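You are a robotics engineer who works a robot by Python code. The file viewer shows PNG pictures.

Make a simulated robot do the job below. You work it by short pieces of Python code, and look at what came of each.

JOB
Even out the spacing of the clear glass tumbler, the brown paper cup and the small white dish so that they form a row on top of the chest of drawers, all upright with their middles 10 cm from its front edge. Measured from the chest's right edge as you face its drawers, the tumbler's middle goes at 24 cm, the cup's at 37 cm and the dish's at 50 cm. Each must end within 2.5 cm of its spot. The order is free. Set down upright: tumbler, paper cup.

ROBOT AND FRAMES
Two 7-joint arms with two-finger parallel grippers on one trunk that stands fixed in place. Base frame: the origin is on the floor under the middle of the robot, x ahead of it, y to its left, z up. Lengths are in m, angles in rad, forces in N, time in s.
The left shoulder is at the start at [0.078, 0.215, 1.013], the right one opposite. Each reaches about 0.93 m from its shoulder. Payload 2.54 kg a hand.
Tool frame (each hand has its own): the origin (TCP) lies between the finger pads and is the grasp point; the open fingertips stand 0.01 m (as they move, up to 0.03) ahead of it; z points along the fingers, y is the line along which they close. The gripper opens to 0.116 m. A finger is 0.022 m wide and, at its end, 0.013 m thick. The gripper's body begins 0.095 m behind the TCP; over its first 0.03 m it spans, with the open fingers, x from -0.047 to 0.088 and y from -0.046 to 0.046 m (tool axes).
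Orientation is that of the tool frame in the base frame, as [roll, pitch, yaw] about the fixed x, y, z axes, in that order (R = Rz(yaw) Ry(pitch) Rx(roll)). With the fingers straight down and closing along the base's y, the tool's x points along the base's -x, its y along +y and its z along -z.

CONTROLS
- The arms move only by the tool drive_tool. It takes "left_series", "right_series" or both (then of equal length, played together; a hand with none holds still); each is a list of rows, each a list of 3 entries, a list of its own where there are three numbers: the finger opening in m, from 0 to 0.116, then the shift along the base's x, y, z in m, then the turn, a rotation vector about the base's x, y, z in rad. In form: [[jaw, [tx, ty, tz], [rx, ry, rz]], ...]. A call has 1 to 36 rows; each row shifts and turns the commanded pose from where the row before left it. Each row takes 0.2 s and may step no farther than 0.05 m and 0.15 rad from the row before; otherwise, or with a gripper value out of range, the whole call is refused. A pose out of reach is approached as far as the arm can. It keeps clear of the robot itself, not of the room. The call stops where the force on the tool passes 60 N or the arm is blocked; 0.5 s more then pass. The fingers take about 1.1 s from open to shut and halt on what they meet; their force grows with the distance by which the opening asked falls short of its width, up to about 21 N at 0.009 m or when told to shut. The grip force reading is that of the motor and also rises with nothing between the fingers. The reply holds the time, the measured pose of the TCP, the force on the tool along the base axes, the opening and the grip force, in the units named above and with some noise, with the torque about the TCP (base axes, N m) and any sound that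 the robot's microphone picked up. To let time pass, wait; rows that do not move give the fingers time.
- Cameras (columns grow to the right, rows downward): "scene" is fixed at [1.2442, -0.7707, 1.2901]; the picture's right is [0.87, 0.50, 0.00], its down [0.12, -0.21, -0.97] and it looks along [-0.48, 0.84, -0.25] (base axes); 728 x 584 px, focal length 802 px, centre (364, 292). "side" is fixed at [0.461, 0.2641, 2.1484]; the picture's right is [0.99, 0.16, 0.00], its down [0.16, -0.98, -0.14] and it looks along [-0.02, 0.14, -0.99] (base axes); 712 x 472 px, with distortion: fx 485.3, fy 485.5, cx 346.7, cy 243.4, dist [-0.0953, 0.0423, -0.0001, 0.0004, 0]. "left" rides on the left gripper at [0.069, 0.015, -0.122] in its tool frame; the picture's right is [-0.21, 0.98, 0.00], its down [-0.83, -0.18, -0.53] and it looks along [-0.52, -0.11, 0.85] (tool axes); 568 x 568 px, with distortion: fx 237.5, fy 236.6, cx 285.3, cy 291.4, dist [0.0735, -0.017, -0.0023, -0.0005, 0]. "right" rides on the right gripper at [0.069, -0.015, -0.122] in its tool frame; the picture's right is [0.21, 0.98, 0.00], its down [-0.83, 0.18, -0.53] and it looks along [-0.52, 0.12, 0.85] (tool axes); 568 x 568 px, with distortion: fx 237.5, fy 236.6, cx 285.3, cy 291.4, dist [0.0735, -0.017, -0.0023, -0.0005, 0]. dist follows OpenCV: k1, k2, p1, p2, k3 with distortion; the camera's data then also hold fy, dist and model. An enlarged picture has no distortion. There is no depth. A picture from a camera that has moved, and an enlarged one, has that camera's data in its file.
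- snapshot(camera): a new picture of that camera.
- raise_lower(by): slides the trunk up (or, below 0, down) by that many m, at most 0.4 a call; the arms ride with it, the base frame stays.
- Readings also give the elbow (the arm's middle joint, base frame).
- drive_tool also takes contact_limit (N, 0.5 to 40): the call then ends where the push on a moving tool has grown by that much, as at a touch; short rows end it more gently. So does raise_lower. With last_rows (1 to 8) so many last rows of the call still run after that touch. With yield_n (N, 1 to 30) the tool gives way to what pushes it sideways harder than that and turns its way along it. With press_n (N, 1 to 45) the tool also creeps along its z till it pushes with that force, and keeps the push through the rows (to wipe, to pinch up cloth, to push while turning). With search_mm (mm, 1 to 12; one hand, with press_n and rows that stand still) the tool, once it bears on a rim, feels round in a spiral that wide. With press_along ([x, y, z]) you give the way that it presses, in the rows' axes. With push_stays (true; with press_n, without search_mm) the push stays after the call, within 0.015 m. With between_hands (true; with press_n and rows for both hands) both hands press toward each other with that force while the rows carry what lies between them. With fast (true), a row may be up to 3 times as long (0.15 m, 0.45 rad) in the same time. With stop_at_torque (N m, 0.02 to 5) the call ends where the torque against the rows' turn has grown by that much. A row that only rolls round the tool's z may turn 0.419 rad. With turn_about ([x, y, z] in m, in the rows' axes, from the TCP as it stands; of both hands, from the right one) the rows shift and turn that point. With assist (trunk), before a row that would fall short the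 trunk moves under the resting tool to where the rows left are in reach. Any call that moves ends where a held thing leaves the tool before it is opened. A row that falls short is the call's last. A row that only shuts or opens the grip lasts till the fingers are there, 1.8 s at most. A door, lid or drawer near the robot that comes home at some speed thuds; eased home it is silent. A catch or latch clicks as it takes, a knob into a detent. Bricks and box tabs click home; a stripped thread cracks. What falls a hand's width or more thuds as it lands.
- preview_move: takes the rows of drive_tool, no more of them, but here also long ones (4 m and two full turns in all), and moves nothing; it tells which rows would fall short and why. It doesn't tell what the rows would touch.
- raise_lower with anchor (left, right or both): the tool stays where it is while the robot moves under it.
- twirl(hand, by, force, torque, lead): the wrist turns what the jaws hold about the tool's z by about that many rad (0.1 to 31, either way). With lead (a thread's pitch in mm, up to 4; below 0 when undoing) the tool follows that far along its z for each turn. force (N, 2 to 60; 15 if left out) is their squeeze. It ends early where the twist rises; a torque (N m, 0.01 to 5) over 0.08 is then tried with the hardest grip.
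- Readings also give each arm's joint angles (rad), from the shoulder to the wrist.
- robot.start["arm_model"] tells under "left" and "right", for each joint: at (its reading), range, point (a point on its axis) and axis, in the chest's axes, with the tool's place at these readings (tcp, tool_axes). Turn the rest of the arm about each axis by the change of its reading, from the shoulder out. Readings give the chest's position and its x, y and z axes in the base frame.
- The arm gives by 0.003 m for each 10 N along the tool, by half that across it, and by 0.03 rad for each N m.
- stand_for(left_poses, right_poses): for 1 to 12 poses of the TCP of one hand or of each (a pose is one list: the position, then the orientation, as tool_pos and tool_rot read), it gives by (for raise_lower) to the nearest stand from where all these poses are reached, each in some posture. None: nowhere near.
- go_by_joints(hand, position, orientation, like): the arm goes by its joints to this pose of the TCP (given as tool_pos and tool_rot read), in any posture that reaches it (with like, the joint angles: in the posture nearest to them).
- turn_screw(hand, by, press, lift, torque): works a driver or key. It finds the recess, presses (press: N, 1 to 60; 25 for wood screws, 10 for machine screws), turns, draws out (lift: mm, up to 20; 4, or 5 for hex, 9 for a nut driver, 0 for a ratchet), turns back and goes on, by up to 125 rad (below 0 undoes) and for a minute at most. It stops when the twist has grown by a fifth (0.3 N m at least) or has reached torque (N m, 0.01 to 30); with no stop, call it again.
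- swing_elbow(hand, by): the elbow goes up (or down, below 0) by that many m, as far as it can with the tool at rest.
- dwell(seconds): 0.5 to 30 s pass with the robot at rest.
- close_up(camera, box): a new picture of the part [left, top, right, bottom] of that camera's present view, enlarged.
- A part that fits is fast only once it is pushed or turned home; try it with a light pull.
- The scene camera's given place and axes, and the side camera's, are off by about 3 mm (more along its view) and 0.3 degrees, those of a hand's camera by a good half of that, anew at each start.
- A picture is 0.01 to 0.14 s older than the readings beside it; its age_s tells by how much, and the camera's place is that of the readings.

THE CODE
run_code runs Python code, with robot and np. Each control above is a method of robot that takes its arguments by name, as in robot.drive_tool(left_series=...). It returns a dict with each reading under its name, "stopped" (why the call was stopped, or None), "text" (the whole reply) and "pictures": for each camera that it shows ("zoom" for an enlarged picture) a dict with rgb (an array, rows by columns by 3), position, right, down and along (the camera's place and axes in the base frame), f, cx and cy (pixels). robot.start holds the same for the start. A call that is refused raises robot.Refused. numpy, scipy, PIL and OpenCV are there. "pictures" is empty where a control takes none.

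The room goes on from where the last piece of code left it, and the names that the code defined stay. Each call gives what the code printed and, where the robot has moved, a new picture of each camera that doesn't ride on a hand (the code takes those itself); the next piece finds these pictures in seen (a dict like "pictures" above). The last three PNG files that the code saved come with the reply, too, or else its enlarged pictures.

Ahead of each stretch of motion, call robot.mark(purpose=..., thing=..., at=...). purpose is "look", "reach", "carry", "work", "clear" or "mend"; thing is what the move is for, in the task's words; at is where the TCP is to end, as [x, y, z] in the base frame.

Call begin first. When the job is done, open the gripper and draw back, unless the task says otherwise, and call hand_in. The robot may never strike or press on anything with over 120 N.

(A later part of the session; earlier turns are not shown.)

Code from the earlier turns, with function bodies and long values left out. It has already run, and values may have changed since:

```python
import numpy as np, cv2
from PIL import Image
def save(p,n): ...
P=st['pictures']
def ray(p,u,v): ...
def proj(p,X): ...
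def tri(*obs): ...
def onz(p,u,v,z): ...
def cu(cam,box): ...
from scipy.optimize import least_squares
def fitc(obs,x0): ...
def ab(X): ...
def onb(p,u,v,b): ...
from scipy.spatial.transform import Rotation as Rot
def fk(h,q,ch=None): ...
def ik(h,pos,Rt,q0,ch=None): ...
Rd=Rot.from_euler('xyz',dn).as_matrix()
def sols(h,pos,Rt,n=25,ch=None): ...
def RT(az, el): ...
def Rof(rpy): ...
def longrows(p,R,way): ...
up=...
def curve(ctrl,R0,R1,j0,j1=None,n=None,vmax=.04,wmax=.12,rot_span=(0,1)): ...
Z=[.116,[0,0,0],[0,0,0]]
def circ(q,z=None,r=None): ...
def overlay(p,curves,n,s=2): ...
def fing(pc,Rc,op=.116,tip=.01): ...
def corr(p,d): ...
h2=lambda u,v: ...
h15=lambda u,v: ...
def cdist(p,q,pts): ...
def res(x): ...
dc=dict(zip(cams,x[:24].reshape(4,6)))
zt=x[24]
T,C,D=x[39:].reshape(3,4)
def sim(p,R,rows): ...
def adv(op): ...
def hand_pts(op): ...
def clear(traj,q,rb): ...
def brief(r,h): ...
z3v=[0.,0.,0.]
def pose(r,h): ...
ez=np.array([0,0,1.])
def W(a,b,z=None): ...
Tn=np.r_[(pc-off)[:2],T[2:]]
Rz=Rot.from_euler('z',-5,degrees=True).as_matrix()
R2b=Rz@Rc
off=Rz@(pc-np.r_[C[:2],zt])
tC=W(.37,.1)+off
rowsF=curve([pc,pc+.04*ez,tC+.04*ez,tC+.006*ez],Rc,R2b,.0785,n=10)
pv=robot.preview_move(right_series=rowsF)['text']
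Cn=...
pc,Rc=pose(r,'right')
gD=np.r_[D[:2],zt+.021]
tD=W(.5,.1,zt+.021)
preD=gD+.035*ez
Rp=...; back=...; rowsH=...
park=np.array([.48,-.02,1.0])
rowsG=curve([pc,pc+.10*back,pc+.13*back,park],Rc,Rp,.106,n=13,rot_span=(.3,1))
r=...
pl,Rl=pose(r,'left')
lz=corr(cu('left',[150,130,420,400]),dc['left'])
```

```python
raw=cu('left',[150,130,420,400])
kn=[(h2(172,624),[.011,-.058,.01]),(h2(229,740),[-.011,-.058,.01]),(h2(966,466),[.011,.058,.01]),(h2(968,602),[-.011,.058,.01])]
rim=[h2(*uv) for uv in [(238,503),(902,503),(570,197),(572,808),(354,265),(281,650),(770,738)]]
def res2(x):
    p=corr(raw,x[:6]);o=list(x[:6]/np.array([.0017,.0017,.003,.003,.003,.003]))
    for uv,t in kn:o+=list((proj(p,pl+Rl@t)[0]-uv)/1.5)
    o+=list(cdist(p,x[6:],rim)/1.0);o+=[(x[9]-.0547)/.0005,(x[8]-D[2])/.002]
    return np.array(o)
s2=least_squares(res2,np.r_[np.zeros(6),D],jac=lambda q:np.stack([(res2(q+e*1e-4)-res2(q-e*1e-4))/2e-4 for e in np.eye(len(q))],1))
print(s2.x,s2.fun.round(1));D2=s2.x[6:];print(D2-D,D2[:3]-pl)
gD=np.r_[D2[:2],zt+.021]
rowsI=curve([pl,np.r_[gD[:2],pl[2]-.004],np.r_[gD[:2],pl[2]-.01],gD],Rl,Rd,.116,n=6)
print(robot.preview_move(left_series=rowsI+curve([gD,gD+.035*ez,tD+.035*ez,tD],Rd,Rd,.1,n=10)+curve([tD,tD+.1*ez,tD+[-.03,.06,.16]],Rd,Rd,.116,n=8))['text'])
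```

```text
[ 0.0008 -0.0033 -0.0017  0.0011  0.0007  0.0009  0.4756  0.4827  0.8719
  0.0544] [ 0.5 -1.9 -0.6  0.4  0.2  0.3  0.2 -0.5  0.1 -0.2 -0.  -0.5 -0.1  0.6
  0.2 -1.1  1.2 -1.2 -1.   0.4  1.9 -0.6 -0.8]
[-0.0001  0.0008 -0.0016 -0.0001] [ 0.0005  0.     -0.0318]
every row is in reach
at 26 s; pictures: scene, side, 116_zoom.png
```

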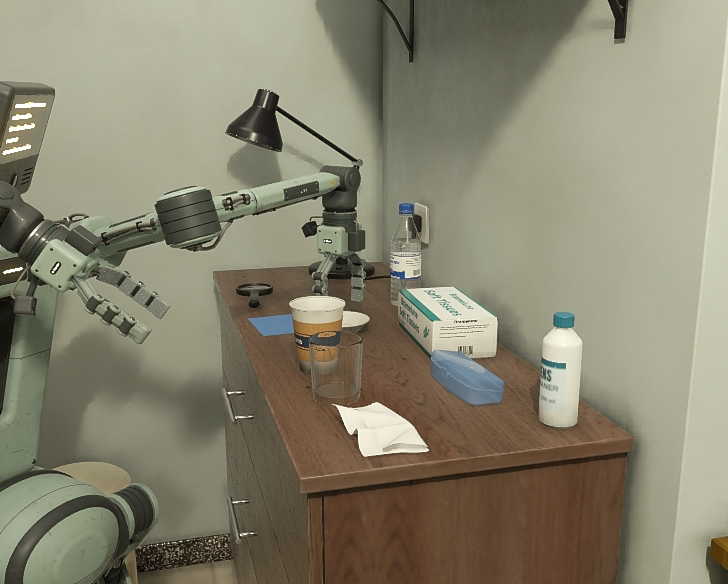

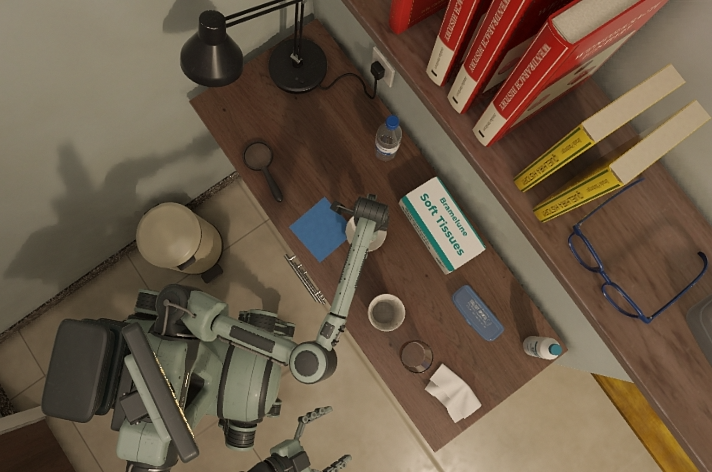

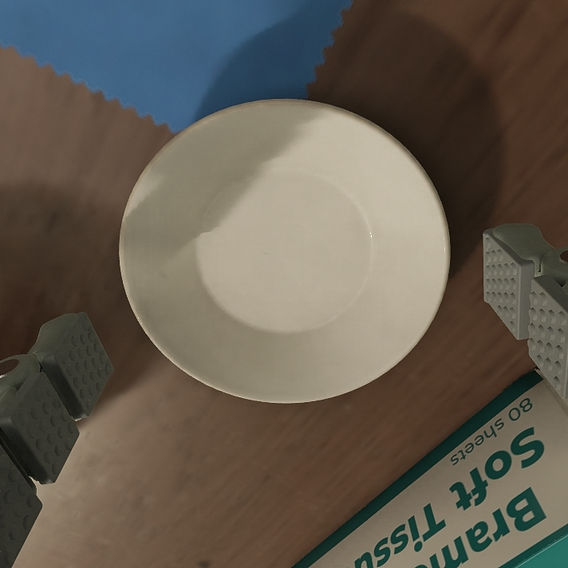

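```python
gD=np.r_[D2[:2],zt+.0215]
rowsI=curve([pl,gD],Rd,Rd,.116,n=5)
robot.mark(purpose='reach',thing='small white dish',at=[float(x) for x in gD])
r=robot.drive_tool(left_series=rowsI,contact_limit=3.0);brief(r,'left')
if r['stopped'] is None:
    r=robot.drive_tool(left_series=[[.100,z3v,z3v]]);brief(r,'left')
lz=corr(cu('left',[130,130,440,440]),s2.x[:6]);overlay(lz,[circ(D2)],'h.png',1.5)
save(cu('scene',[280,260,402,358]),'a.png')
```

```text
{'stopped': None, 'time': 28.1, 'left_tool_pos': [0.4759, 0.4812, 0.8719], 'left_tool_rot': [-3.141, 0.003, 3.14], 'left_force': [0.7, -0.2, -0.1], 'left_wrist_torque': [0.01, 0.02, 0.01], 'left_opening': 0.1161, 'left_finger_force': 0.0, 'left_joint angles': [1.796, -0.251, 1.566, 1.689, 1.346, 1.606, 1.7], 'left_elbow': [0.4124, 0.1469, 1.0904], "left joints allow a turn about the tool's z of": [5.411, -1.222]}
{'stopped': None, 'time': 28.8, 'left_tool_pos': [0.4759, 0.4811, 0.872], 'left_tool_rot': [-3.141, 0.003, 3.14], 'left_force': [-0.2, -0.4, 0.9], 'left_mean force': [-0.14, 0.15, 0.4], 'left_wrist_torque': [0.0, 0.02, -0.03], 'left_opening': 0.1094, 'left_finger_force': 17.2, 'left_joint angles': [1.796, -0.251, 1.566, 1.688, 1.346, 1.606, 1.7], 'left_elbow': [0.4124, 0.1469, 1.0904], "left joints allow a turn about the tool's z of": [5.411, -1.222]}
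at 29 s; pictures: scene, side, h.png, a.png
```

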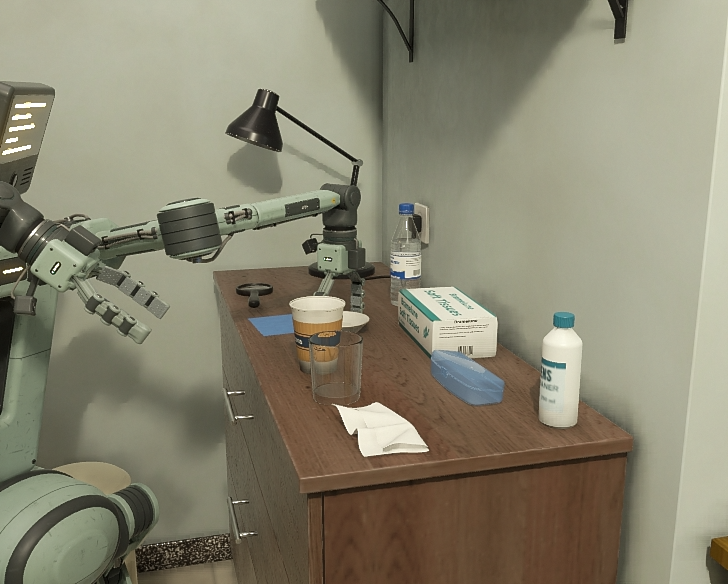

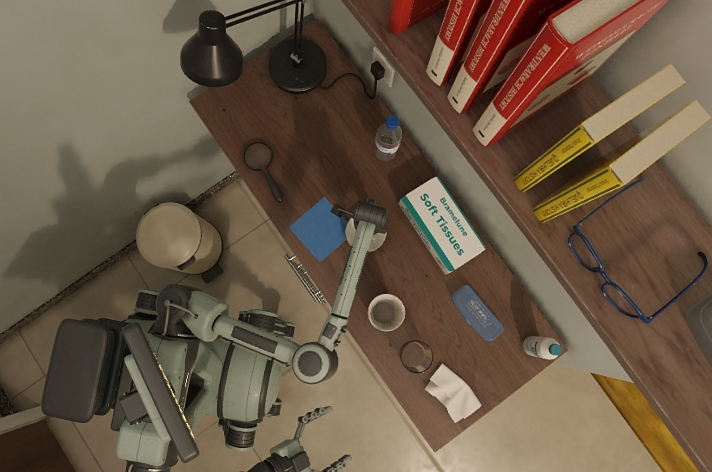

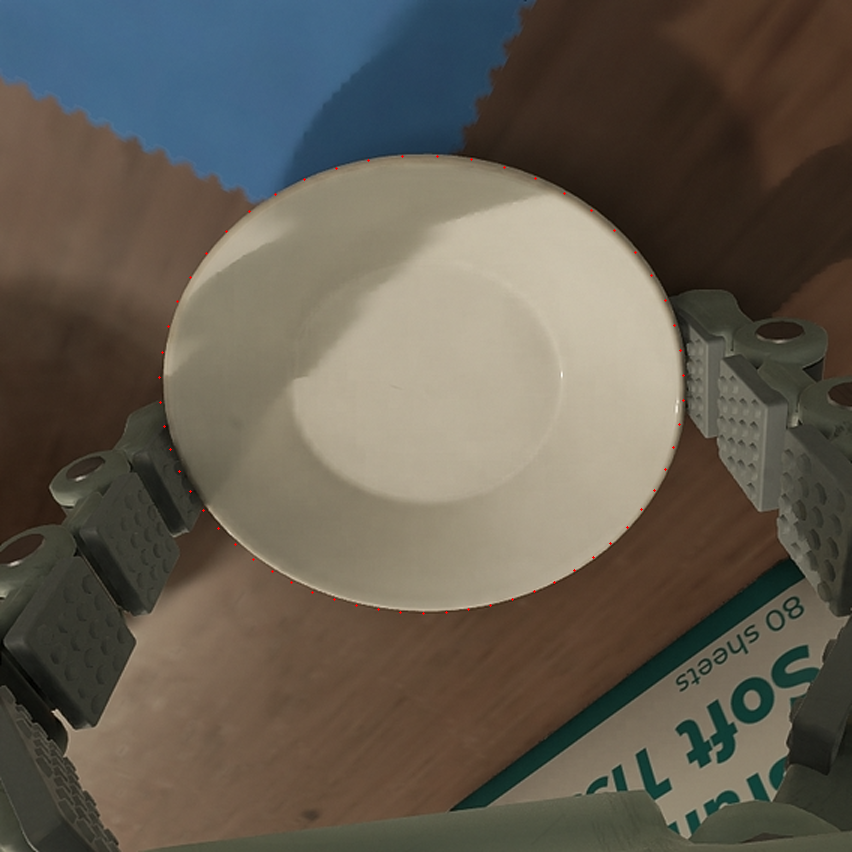

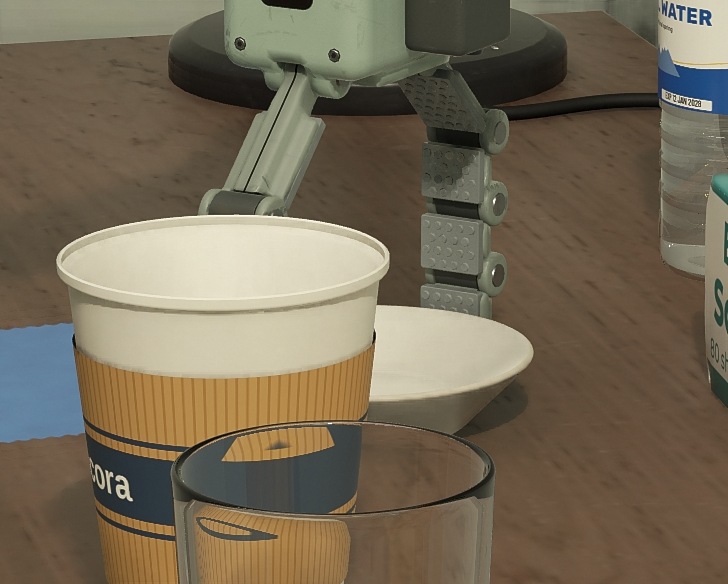

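```python
pl,Rl=pose(r,'left')
tD=W(.5,.1,pl[2]-.0005)
rowsJ=curve([pl,pl+.035*ez,tD+.035*ez,tD+.006*ez],Rd,Rd,.100,n=10)
pv=robot.preview_move(left_series=rowsJ+[[.1,[0,0,-.007],z3v]])['text'];cl=clear(sim(pl,Rl,rowsJ),Cn,.03);print(pv,cl,tD)
if pv.startswith('every') and cl>.012:
    robot.mark(purpose='carry',thing='small white dish',at=[float(x) for x in tD])
    r=robot.drive_tool(left_series=rowsJ);print(r['text'])
    if r['stopped'] is None and np.linalg.norm(np.array(r['left_tool_pos'])[:2]-tD[:2])<.008:
        dz=float(tD[2]-.001-r['left_tool_pos'][2])
        r=robot.drive_tool(left_series=[[.1,[0,0,dz/4],z3v]]*4,contact_limit=3.0);brief(r,'left')
    Dn=np.r_[W(.5,.1)[:2],D2[2:]]
    hl=corr(robot.snapshot(camera='left')['pictures']['left'],s2.x[:6]);overlay(hl,[circ(Dn)],'h.png',1.5)
```

```text
every row is in reach 0.0227 [0.4645 0.3697 0.8715]
time: 32.3
left_tool_pos: [0.4654, 0.3712, 0.8765]
left_tool_rot: [-3.14, -0.007, -3.141]
left_force: [-0.3, -0.4, -1.3]
left_wrist_torque: [-0.01, 0.0, -0.02]
left_opening: 0.1094
left_finger_force: 17.1
left_joint angles: [2.461, -0.323, 2.337, 1.913, 0.794, 1.063, 2.108]
left_elbow: [0.3003, 0.1174, 1.2656]
right_tool_pos: [0.4806, -0.0192, 0.9995]
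right_tool_rot: [3.139, 0.908, -2.592]
right_force: [0.7, 0.0, 0.3]
right_wrist_torque: [0.01, 0.01, -0.01]
right_opening: 0.1053
right_finger_force: 0.0
right_joint angles: [1.995, 0.813, -1.501, 2.377, -1.915, 1.187, -1.957]
right_elbow: [0.3115, -0.4569, 1.1176]
left joints allow a turn about the tool's z of: [5.236, -0.349]
trunk travel left (down, up): [-0.25, 0.039]
chest position: [0.0478, 0.0001, 1.0132]
chest axes: [[1.0, 0.0, -0.0002], [0.0, 1.0, -0.0001], [0.0002, 0.0001, 1.0]]
{'stopped': "stopped in row 4 (left hand): the force on the tool changed by as much as was asked; the commanded pose now lies on the row's line, as far along as the tool got", 'time': 33.9, 'left_tool_pos': [0.4652, 0.371, 0.8725], 'left_tool_rot': [-3.14, -0.004, -3.139], 'left_force': [-0.2, 0.6, -0.1], 'left_wrist_torque': [0.04, 0.0, 0.01], 'left_opening': 0.1094, 'left_finger_force': 17.8, 'left_joint angles': [2.454, -0.321, 2.34, 1.918, 0.803, 1.049, 2.101], 'left_elbow': [0.3039, 0.1167, 1.2677], "left joints allow a turn about the tool's z of": [5.236, -0.349]}
at 34 s; pictures: scene, side, h.png
```

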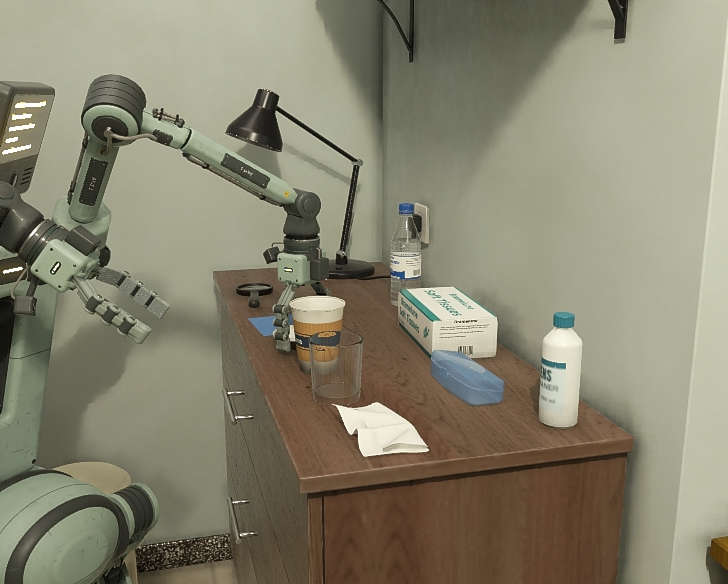

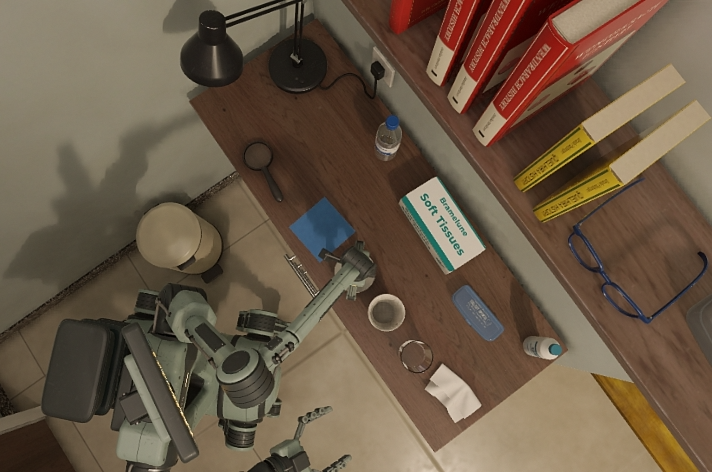

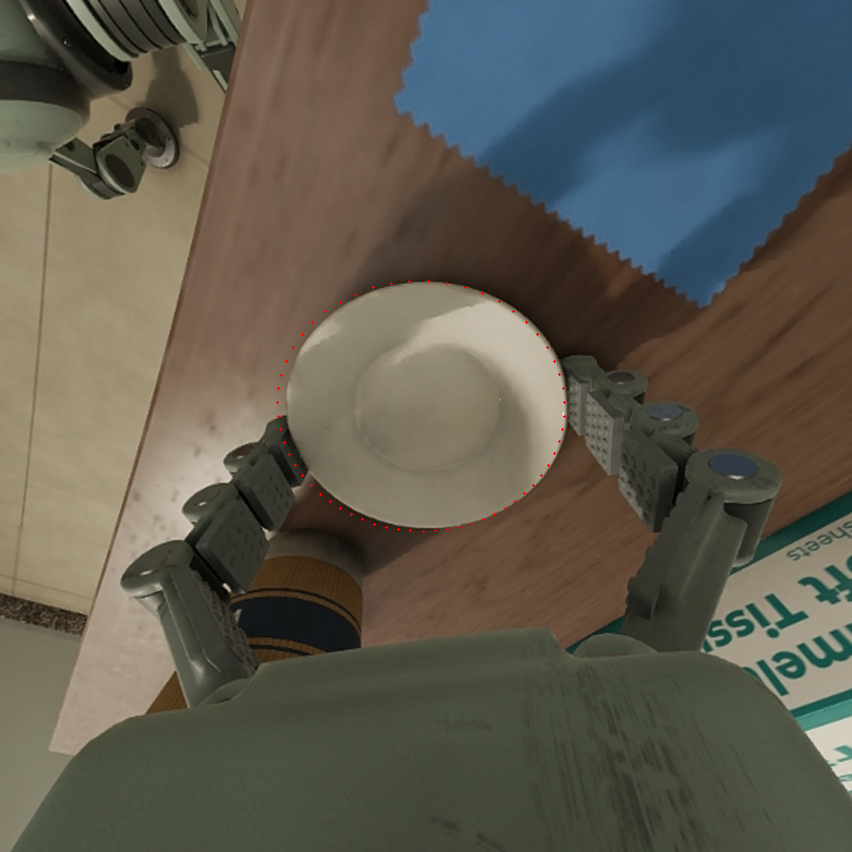

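```python
pl,Rl=pose(r,'left')
end=pl+[-.09,.10,.19]
rowsK=[[.116,z3v,z3v]]+curve([pl,pl+.09*ez,pl+.12*ez,pl+[-.01,.02,.16],end],Rd,Rd,.116,n=12)
pv=robot.preview_move(left_series=rowsK)['text'];tr=sim(pl,Rl,rowsK);Dh=np.r_[pl[:2],D2[2:]]
print(pv,clear(tr,Cn,.03),clear(tr,Dh,.033))
if pv.startswith('every'):
    robot.mark(purpose='clear',thing='small white dish',at=[float(x) for x in end])
    r=robot.drive_tool(left_series=rowsK);print(r['text'])
    fs=corr(cu('side',[290,240,500,380]),dc['side']);fc=corr(cu('scene',[235,285,395,413]),dc['scene'])
    Tg=np.r_[W(.24,.1)[:2],T[2:]]
    overlay(fs,[circ(Dn),circ(Cn),circ(Tg)],'a.png',1.5);overlay(fc,[circ(Dn),circ(Cn),circ(Tg)],'b.png',1.5)
```

```text
every row is in reach 0.0205 0.0036
time: 37.3
left_tool_pos: [0.375, 0.4704, 1.0607]
left_tool_rot: [-3.139, -0.002, -3.14]
left_force: [-0.3, 0.0, 1.4]
left_wrist_torque: [0.01, -0.02, 0.02]
left_opening: 0.1159
left_finger_force: 0.1
left_joint angles: [2.728, -0.188, 2.028, 1.707, 0.456, 1.428, 2.004]
left_elbow: [0.2259, 0.1639, 1.3274]
right_tool_pos: [0.4804, -0.0193, 0.9996]
right_tool_rot: [3.14, 0.908, -2.593]
right_force: [0.4, 0.7, -0.2]
right_wrist_torque: [0.01, 0.01, -0.02]
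right_opening: 0.1053
right_finger_force: 0.1
right_joint angles: [1.993, 0.813, -1.501, 2.379, -1.916, 1.185, -1.957]
right_elbow: [0.3115, -0.4569, 1.1176]
left joints allow a turn about the tool's z of: [5.236, -1.571]
trunk travel left (down, up): [-0.25, 0.039]
chest position: [0.0476, 0.0001, 1.0134]
chest axes: [[1.0, 0.0, 0.0001], [0.0, 1.0, -0.0001], [-0.0001, 0.0001, 1.0]]
at 37 s; pictures: scene, side, a.png, b.png
```

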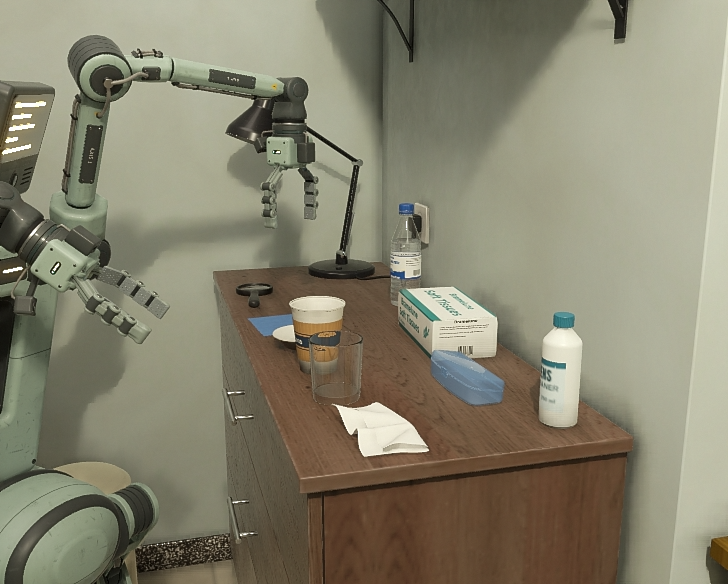

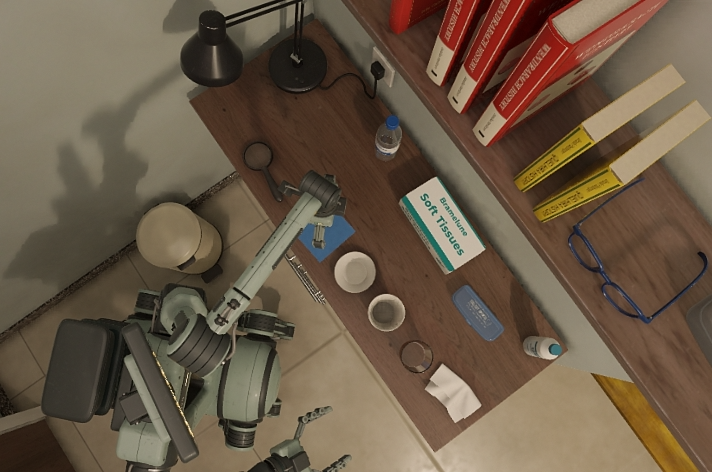

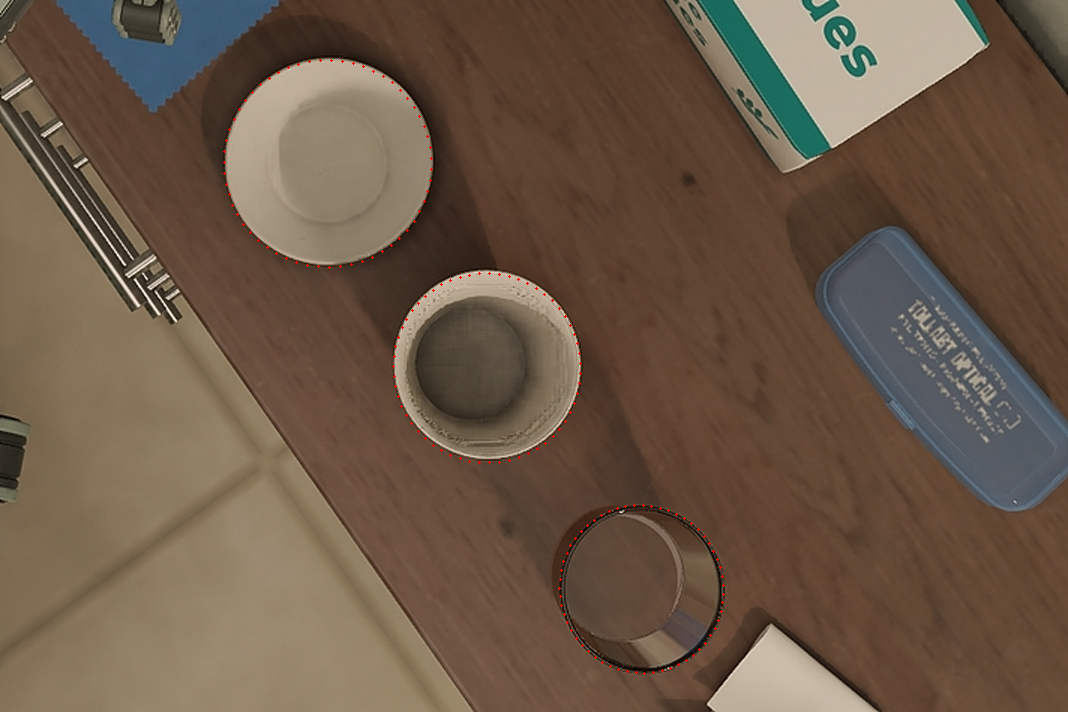

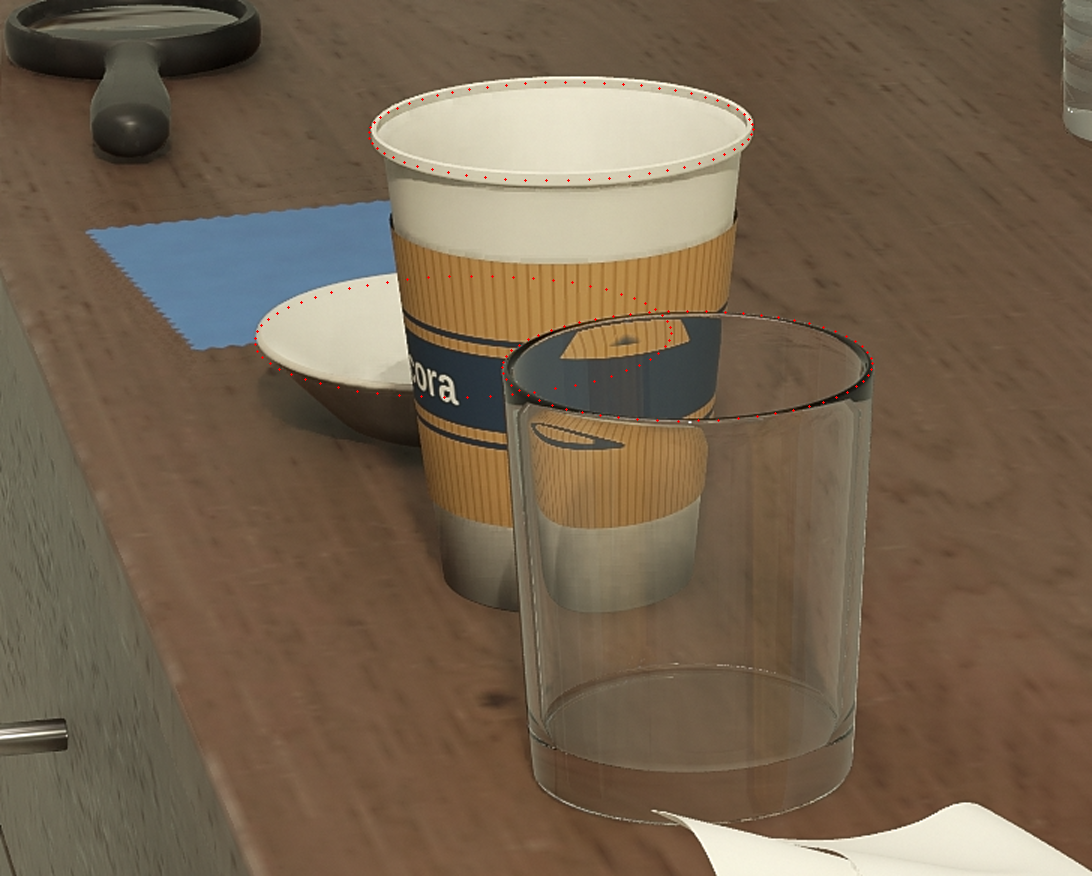

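```python
for n,uv,z in (('tumbler',(641,588),T[2]),('cup',(487,364),C[2]),('dish',(329,161),D2[2])): print(n,ab(onz(fs,*h15(*uv),z)))
print('front edge',ab(onz(fs,*h15(470,710),zt)),ab(onz(fs,*h15(180,290),zt)))
a0=P['side']['rgb'][:,150:600];a1=seen['side']['rgb'][:,150:600]
df=np.clip(np.abs(cv2.GaussianBlur(a0,(3,3),0).astype(int)-cv2.GaussianBlur(a1,(3,3),0))*4,0,255).astype(np.uint8)
Image.fromarray(np.hstack([a0,a1,df])).save('diff.png')
```

```text
tumbler [0.2402 0.1   ]
cup [0.3712 0.101 ]
dish [0.5002 0.1012]
front edge [ 0.2272 -0.0031] [ 0.4914 -0.0016]
at 37 s; pictures: diff.png
```

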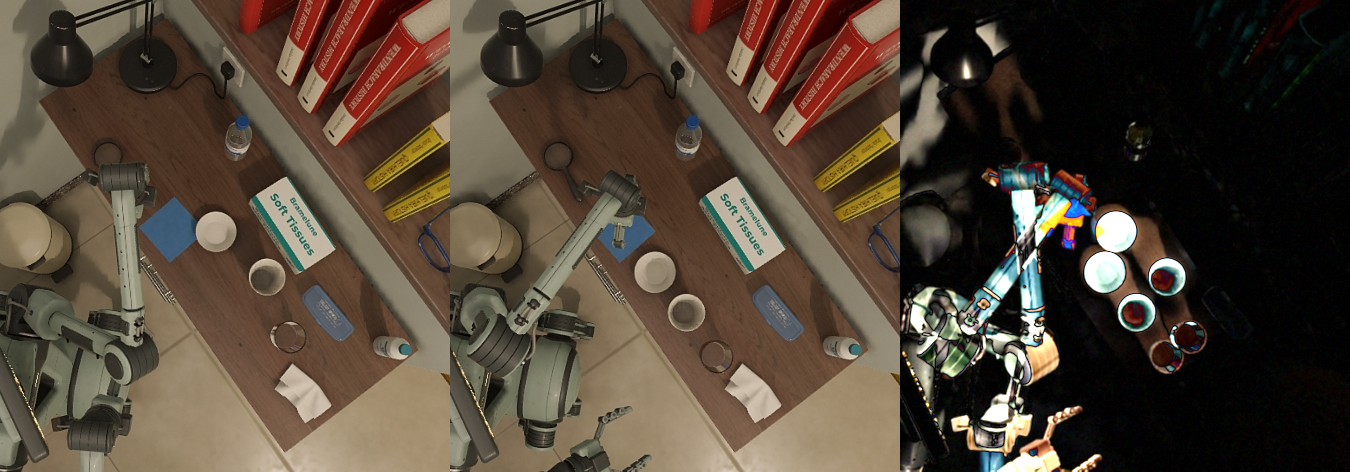

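Request:
hand_in()

```text
Handed in.
```

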